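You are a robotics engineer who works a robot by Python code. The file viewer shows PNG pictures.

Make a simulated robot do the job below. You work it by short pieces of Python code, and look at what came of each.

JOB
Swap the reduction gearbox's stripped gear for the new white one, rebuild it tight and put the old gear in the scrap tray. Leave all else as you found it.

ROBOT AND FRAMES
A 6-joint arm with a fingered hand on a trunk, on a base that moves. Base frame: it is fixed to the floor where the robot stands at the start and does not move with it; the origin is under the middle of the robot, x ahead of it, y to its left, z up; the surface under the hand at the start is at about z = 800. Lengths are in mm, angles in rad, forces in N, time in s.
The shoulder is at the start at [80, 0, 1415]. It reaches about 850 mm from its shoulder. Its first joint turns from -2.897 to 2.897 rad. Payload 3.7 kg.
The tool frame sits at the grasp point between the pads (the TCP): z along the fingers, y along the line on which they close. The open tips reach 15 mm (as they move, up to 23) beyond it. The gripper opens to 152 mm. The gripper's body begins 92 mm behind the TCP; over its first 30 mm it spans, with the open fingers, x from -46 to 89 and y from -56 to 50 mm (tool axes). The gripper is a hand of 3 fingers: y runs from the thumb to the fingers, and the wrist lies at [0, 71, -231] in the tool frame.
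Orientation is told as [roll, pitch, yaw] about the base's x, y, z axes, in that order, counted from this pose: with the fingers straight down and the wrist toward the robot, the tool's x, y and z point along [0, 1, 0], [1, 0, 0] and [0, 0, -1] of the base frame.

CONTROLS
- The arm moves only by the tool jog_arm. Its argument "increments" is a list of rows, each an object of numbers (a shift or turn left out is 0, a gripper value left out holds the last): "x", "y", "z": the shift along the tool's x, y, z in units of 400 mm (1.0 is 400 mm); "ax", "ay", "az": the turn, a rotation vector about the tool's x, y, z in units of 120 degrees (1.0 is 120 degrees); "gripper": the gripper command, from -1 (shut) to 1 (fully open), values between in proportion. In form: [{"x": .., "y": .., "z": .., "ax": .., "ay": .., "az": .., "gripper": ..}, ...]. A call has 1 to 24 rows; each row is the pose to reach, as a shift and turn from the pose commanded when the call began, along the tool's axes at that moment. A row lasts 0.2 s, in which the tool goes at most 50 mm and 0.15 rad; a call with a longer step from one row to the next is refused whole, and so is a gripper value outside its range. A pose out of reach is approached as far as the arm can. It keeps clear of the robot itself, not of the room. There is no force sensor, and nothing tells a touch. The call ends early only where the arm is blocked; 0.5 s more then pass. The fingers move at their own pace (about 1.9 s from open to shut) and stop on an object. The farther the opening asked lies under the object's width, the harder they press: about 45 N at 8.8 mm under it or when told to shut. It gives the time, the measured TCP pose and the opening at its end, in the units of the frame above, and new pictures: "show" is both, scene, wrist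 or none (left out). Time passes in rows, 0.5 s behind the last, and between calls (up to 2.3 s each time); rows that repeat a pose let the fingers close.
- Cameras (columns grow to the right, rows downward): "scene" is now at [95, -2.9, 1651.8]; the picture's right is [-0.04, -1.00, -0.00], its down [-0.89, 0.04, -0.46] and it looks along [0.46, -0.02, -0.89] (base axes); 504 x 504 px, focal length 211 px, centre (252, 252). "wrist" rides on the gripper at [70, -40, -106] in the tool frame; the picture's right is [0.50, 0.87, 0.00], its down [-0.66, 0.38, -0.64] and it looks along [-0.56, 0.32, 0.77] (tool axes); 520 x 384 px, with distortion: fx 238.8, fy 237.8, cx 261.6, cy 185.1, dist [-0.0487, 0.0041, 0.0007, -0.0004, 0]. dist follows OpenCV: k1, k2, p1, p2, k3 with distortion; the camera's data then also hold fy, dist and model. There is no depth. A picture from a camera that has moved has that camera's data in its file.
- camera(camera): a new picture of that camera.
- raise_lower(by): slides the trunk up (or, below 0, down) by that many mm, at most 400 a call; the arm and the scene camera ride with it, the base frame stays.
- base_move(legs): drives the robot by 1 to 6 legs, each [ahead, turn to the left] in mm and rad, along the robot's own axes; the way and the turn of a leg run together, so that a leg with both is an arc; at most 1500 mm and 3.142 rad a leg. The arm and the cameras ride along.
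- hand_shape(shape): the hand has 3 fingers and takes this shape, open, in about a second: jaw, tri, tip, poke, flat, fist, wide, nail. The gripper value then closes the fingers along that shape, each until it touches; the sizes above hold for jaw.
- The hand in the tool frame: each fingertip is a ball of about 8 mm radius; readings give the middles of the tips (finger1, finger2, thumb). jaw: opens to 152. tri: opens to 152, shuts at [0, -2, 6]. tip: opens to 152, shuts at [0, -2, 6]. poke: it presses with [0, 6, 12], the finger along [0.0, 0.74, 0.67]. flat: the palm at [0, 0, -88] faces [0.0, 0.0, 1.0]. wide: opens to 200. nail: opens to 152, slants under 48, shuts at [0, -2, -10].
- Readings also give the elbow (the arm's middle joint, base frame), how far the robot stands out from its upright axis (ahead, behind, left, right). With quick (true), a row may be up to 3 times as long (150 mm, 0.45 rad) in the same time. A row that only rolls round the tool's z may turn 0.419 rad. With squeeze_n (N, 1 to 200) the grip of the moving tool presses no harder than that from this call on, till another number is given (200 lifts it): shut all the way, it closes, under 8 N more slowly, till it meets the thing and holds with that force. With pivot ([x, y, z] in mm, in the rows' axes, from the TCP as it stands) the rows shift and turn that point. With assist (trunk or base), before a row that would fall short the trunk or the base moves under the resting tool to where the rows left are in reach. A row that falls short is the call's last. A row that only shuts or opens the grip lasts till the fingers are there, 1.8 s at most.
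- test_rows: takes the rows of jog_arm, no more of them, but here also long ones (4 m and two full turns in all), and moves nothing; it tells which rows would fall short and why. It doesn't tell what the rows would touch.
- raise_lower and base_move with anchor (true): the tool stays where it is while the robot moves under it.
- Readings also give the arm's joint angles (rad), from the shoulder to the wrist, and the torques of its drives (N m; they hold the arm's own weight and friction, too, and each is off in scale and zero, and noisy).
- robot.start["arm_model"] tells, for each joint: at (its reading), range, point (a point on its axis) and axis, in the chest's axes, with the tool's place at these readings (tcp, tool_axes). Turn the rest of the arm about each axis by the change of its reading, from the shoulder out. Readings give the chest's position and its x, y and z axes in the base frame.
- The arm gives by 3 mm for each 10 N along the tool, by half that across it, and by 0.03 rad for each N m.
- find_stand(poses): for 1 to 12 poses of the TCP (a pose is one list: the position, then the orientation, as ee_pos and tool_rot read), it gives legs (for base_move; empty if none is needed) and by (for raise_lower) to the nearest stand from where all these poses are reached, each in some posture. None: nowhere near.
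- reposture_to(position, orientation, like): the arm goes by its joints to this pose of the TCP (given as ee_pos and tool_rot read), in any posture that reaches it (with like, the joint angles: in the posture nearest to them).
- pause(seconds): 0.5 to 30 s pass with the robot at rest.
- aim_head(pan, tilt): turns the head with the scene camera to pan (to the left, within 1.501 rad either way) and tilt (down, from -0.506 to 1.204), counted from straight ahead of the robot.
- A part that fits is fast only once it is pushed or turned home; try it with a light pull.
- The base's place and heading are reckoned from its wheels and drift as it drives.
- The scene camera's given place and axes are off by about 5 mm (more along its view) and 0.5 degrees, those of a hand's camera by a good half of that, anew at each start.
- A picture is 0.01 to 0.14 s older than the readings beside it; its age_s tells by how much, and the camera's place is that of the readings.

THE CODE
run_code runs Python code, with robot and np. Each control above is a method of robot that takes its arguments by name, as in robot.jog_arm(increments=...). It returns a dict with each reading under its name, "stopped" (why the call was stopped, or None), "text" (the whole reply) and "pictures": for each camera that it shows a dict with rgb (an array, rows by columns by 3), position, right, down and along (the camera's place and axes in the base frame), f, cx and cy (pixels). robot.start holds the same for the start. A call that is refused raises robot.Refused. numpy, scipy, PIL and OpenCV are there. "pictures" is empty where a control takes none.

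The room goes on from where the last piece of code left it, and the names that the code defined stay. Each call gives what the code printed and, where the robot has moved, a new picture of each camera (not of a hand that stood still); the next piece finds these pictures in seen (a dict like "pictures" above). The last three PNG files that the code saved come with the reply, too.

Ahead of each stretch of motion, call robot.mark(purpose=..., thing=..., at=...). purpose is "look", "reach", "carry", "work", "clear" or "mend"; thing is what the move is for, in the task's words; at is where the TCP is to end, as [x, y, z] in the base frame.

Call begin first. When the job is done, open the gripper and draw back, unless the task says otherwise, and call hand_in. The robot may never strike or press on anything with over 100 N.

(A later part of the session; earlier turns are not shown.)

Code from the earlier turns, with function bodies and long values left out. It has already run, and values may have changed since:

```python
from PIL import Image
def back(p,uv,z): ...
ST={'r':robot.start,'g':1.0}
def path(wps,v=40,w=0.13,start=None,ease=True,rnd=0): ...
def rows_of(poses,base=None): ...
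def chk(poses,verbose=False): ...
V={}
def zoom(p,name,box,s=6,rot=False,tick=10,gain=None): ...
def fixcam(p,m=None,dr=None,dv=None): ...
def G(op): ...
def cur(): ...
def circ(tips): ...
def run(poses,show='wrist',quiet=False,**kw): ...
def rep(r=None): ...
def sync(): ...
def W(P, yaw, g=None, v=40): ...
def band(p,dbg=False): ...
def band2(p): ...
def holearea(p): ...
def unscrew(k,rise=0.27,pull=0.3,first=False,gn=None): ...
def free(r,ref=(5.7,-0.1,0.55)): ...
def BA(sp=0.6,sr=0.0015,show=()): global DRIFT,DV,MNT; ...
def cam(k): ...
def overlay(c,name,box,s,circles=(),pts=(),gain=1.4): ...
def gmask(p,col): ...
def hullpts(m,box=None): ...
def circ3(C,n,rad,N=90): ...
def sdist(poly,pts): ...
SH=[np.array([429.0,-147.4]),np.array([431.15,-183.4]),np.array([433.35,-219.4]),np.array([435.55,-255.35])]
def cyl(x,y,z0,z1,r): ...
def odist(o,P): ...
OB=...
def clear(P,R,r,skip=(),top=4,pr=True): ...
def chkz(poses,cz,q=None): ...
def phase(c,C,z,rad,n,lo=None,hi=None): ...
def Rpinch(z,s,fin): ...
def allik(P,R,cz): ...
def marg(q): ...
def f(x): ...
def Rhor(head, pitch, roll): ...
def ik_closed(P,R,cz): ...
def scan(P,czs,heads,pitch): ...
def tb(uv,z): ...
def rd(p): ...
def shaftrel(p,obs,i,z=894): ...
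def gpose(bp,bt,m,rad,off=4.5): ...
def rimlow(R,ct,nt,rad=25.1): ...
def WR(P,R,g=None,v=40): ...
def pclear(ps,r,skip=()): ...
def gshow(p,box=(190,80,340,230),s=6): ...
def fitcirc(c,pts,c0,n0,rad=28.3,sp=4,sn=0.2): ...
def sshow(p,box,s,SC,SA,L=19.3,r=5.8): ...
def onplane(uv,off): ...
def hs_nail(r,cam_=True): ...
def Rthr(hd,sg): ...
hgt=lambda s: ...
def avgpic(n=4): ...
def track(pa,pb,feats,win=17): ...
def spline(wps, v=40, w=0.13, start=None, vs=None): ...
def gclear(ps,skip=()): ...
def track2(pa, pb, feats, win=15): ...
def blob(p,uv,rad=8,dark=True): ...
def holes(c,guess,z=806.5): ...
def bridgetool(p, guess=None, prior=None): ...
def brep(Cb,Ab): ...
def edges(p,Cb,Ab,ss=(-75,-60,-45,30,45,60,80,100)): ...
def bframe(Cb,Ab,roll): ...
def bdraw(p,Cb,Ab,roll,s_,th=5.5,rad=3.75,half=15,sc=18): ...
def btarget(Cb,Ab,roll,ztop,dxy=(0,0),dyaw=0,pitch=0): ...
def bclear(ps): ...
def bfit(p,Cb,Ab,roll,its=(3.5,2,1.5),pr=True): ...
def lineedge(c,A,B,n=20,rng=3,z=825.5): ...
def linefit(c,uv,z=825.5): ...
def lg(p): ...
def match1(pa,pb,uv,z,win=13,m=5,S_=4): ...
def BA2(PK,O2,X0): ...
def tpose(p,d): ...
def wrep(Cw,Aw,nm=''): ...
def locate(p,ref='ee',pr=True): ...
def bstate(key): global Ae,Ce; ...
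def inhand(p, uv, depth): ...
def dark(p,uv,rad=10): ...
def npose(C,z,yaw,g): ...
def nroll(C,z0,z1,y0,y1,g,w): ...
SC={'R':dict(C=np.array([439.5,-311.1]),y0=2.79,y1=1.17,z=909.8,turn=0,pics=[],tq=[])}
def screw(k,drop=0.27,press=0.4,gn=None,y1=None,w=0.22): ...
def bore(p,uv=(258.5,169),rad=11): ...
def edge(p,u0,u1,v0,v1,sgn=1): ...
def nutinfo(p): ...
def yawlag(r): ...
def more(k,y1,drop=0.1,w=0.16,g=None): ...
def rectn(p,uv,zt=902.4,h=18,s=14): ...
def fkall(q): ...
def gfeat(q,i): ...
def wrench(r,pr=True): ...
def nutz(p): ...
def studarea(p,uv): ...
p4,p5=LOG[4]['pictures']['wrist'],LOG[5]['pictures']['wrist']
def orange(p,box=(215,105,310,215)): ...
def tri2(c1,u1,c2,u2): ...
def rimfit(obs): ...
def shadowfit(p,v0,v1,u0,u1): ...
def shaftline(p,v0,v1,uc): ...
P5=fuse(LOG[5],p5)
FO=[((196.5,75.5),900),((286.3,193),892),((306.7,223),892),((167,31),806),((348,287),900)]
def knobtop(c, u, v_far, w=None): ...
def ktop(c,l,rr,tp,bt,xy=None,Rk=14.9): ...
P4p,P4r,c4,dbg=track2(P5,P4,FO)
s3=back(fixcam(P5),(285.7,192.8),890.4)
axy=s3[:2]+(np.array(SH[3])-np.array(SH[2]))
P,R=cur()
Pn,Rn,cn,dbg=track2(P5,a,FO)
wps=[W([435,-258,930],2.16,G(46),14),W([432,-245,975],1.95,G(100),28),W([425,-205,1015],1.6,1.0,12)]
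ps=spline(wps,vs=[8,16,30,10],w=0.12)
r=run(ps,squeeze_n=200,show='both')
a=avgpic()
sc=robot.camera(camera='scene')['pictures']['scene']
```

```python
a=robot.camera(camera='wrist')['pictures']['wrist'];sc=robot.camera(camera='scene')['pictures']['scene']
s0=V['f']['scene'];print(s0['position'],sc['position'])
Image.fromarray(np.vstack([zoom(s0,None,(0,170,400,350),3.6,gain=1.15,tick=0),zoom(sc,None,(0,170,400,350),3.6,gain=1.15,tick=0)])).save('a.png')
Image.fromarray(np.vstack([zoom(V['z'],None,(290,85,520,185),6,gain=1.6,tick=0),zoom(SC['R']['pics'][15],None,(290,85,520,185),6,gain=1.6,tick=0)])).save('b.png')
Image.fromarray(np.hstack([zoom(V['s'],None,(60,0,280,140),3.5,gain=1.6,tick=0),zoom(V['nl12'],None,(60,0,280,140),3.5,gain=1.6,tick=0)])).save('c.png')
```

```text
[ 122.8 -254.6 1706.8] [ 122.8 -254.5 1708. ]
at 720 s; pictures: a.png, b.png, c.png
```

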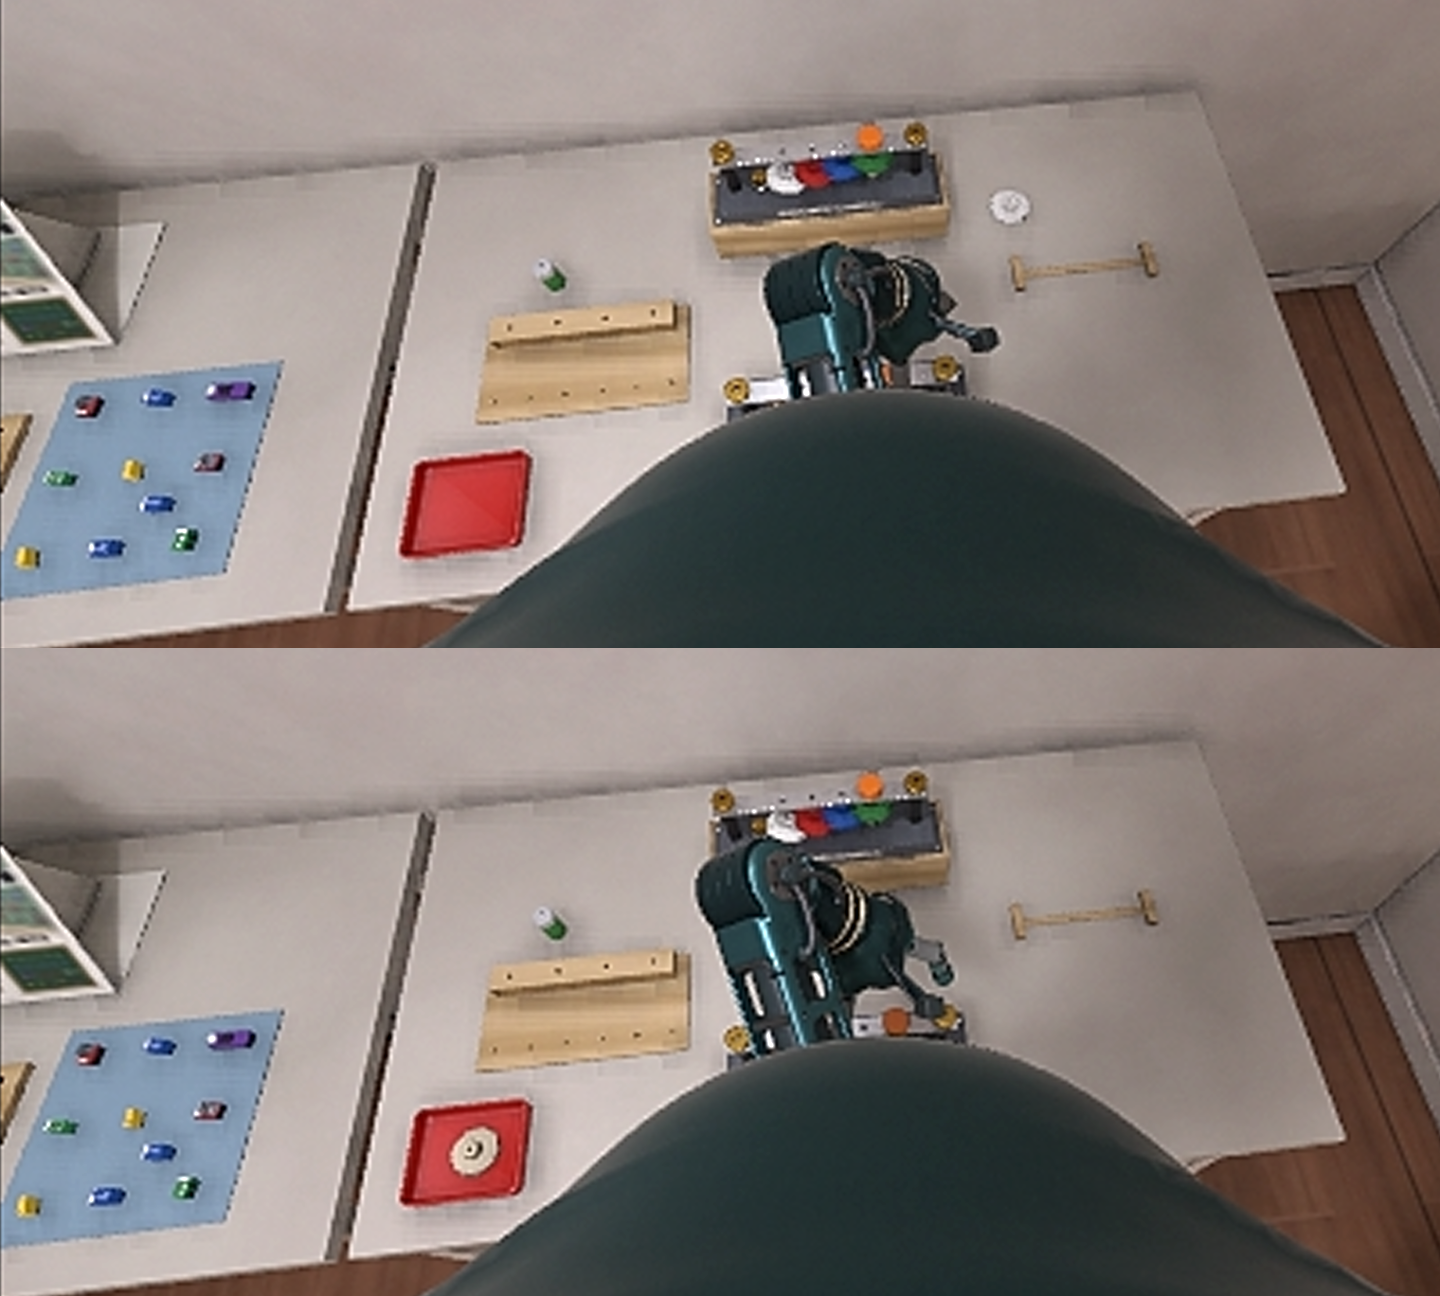

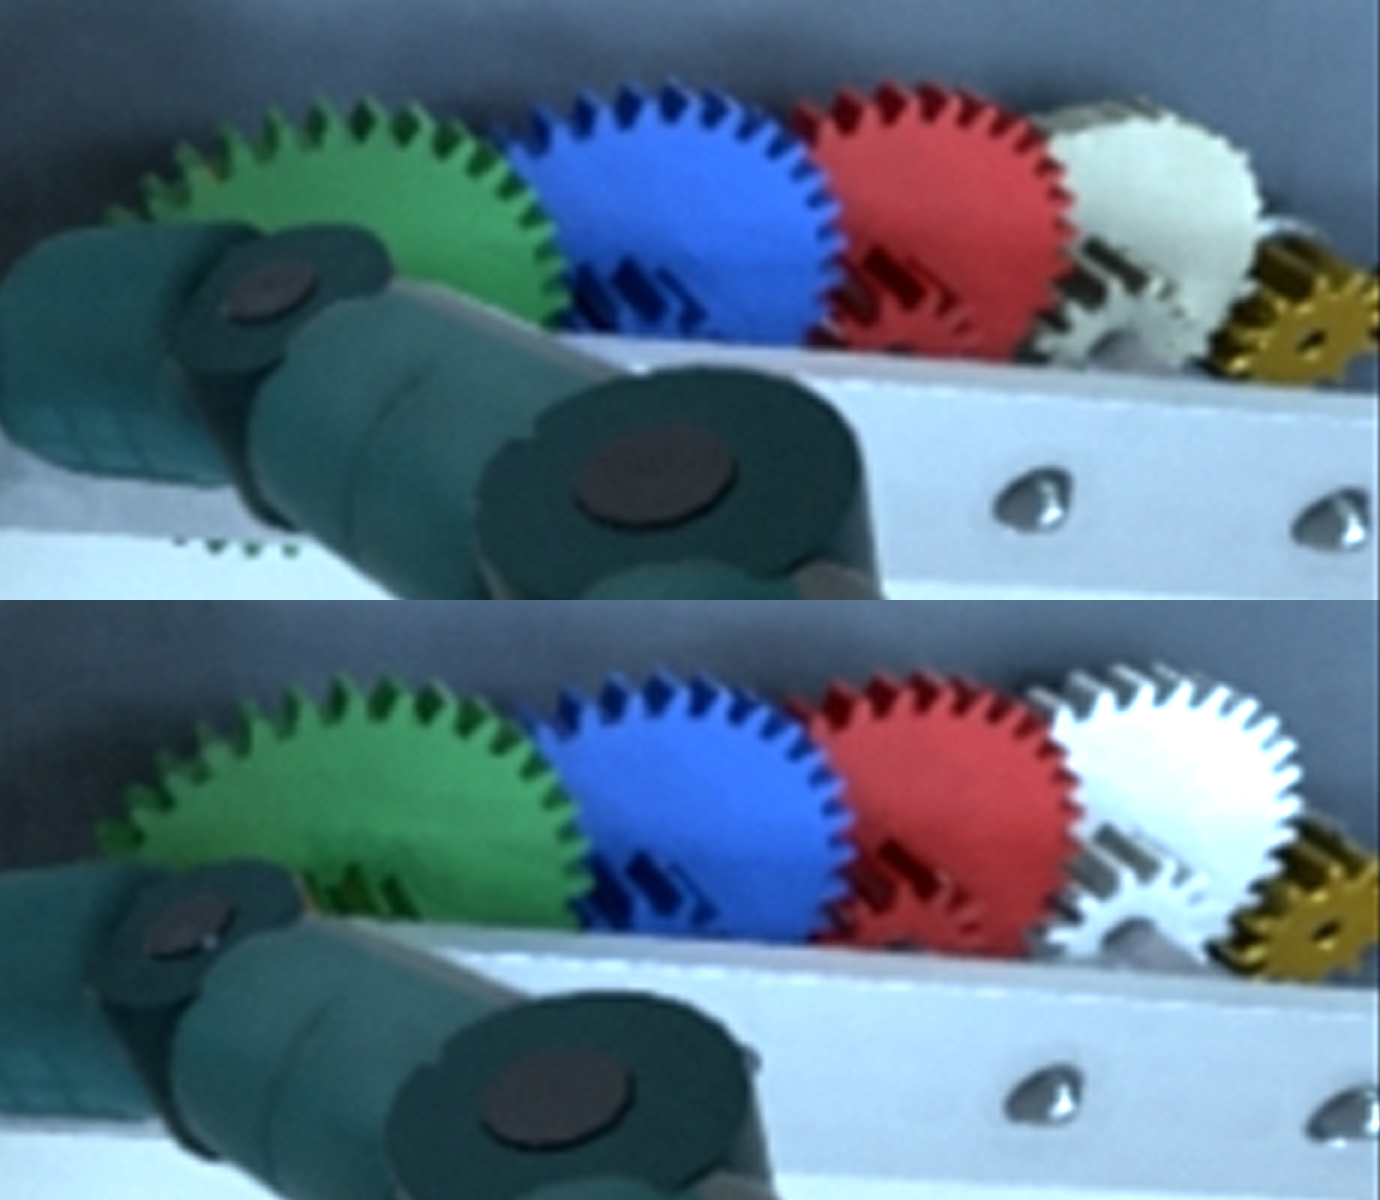

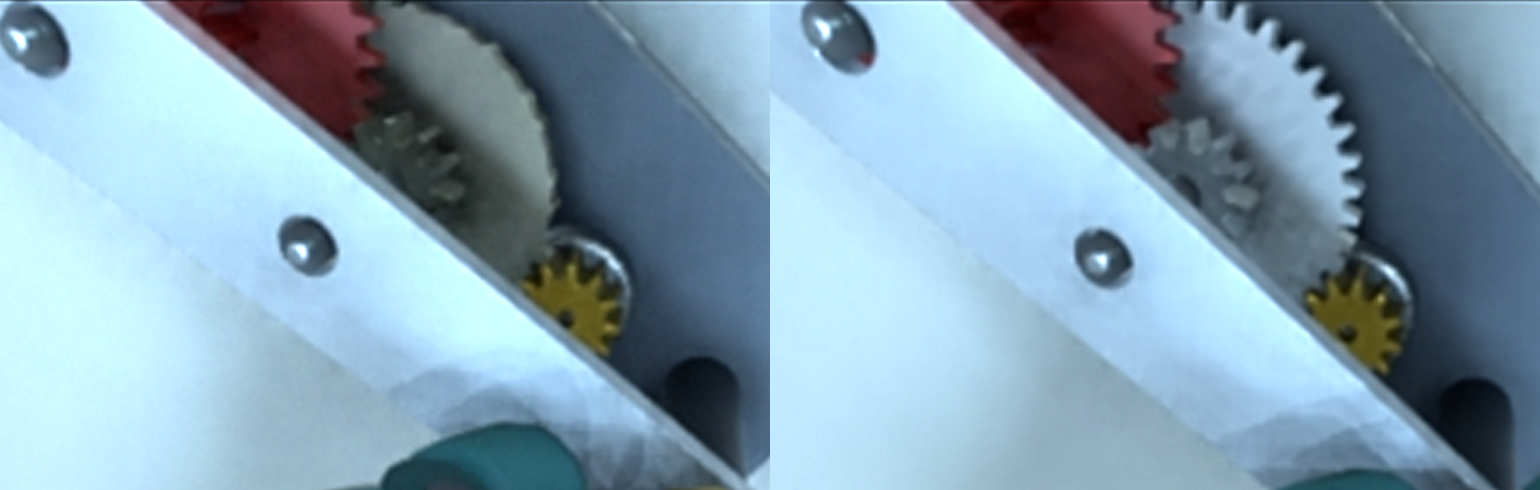

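```python
sync();print(cur())
best=None
for yw in (2.2,2.3,2.4):
    for tg in ([431,-227,1045],[440,-227,1045],[450,-227,1045]):
        ps=path([W(tg,yw,1.0,14)],w=0.13);ck=chk(ps);print(yw,tg,len(ps),ck[0],marg(ck[2]))
        if best is None and not ck[0] and marg(ck[2])>0.08:best=(tg,ps)
tg,ps=best
print(robot.test_rows(increments=rows_of(ps,ST['cmd']))['text'])
```

```text
(array([ 431.35, -226.93,  999.23]), array([[-0.98, -0.18,  0.  ],
       [-0.18,  0.98, -0.  ],
       [-0.  , -0.  , -1.  ]]))
2.2 [431, -227, 1045] 4 [] 0.11
2.2 [440, -227, 1045] 4 [] 0.12
2.2 [450, -227, 1045] 4 [] 0.13
2.3 [431, -227, 1045] 5 [] 0.16
2.3 [440, -227, 1045] 5 [] 0.17
2.3 [450, -227, 1045] 5 [] 0.18
2.4 [431, -227, 1045] 5 [] 0.21
2.4 [440, -227, 1045] 5 [] 0.22
2.4 [450, -227, 1045] 5 [] 0.23
every row is in reach
fingertips at the last pose, as now bent (base frame): [[354.0, -233.0, 1038.0], [464.0, -152.0, 1039.0], [479.0, -289.0, 1038.0]]
at 720 s; pictures: scene, wrist
```

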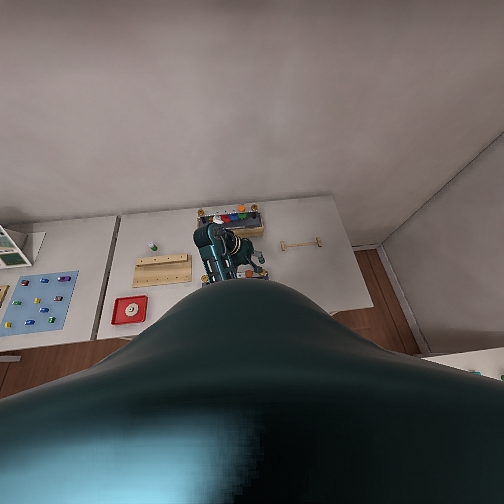

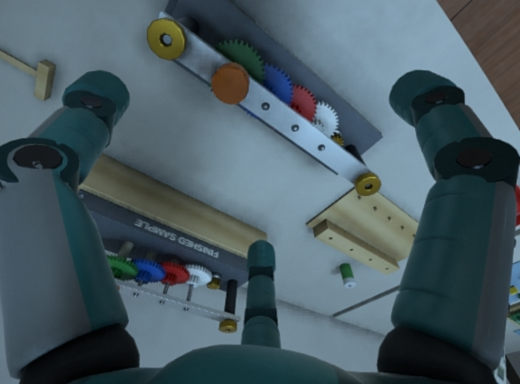

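```python
robot.mark(purpose='clear',thing='reduction gearbox',at=tg)
r=run(ps,squeeze_n=200,show='both');a=avgpic();zoom(a,'a.png',(110,0,430,220),4,gain=1.4,tick=0);
```

```text
t 721.1 TCP [ 432.17 -225.03 1043.27] err [-1.23 -0.33 -1.13] rot err [-3.69  0.07  2.58] fk err [-0.73 -0.4   0.57] [-3.73 -0.45  4.33] stop None
   gap 151.4 tips [[72.4, 42.0, 6.4], [-73.1, 42.5, 6.0], [0.2, -85.0, 6.5]] centre [-0.5  -0.58] r 84.4 world [ 432.94 -225.21 1036.97] tq [0.66, 7.25, 1.02, 4.8, -0.36, 0.34, 0.05] chest 1471.2
at 721 s; pictures: scene, wrist, a.png
```

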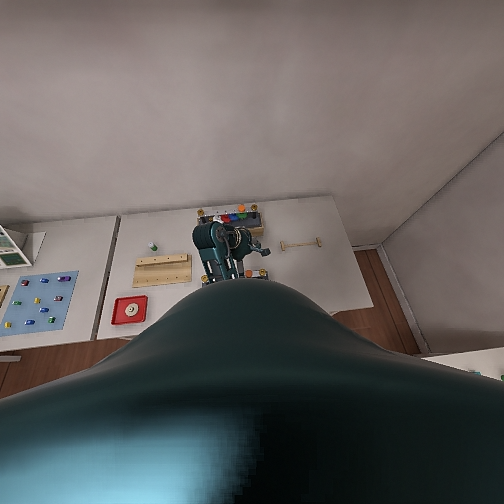

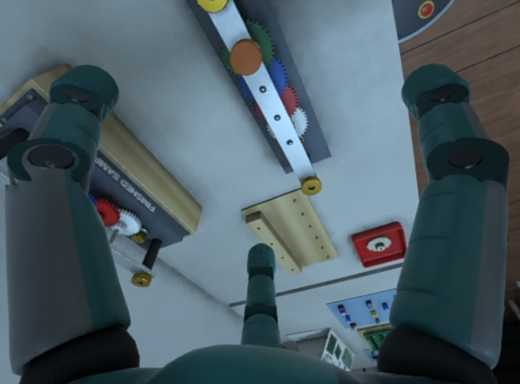

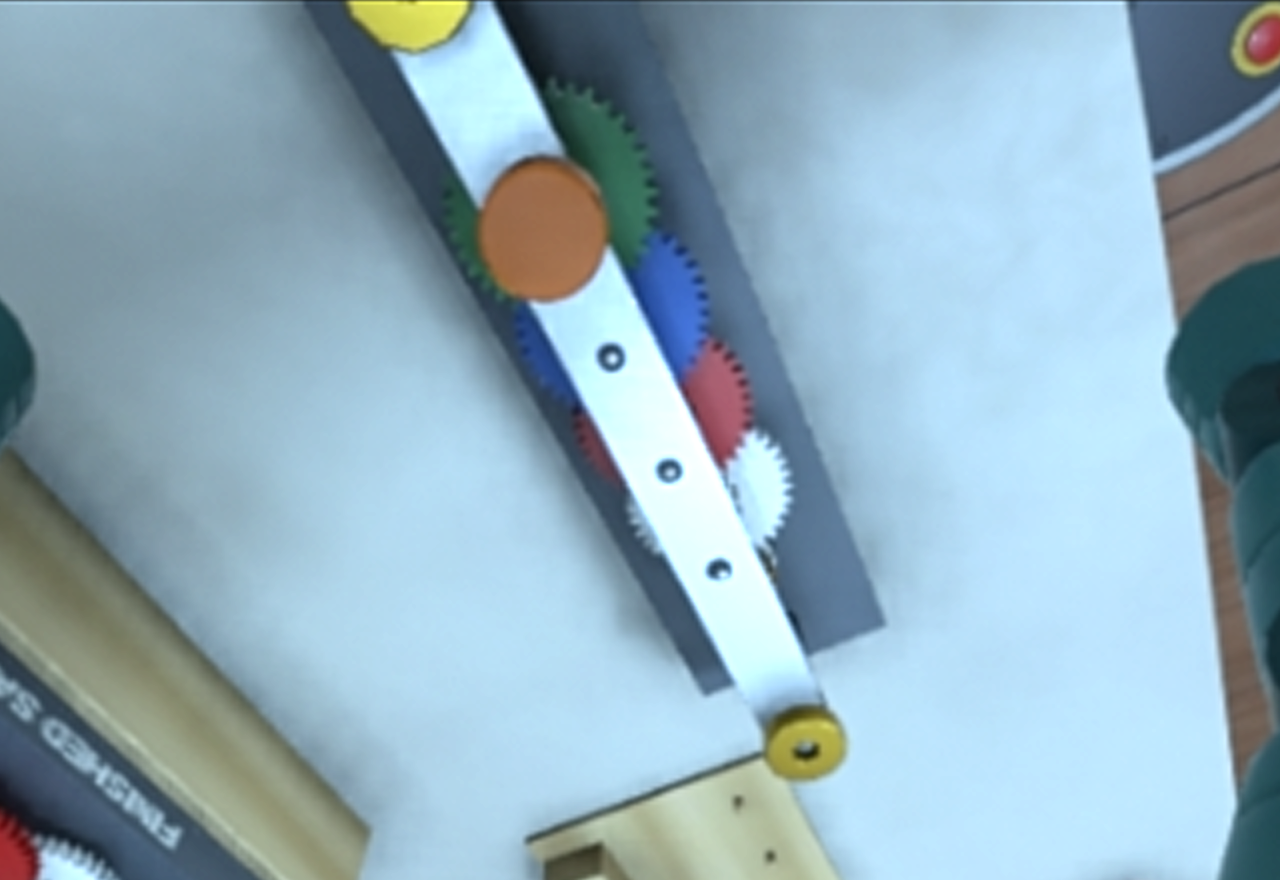

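Request:
hand_in()

```text
Handed in.
```

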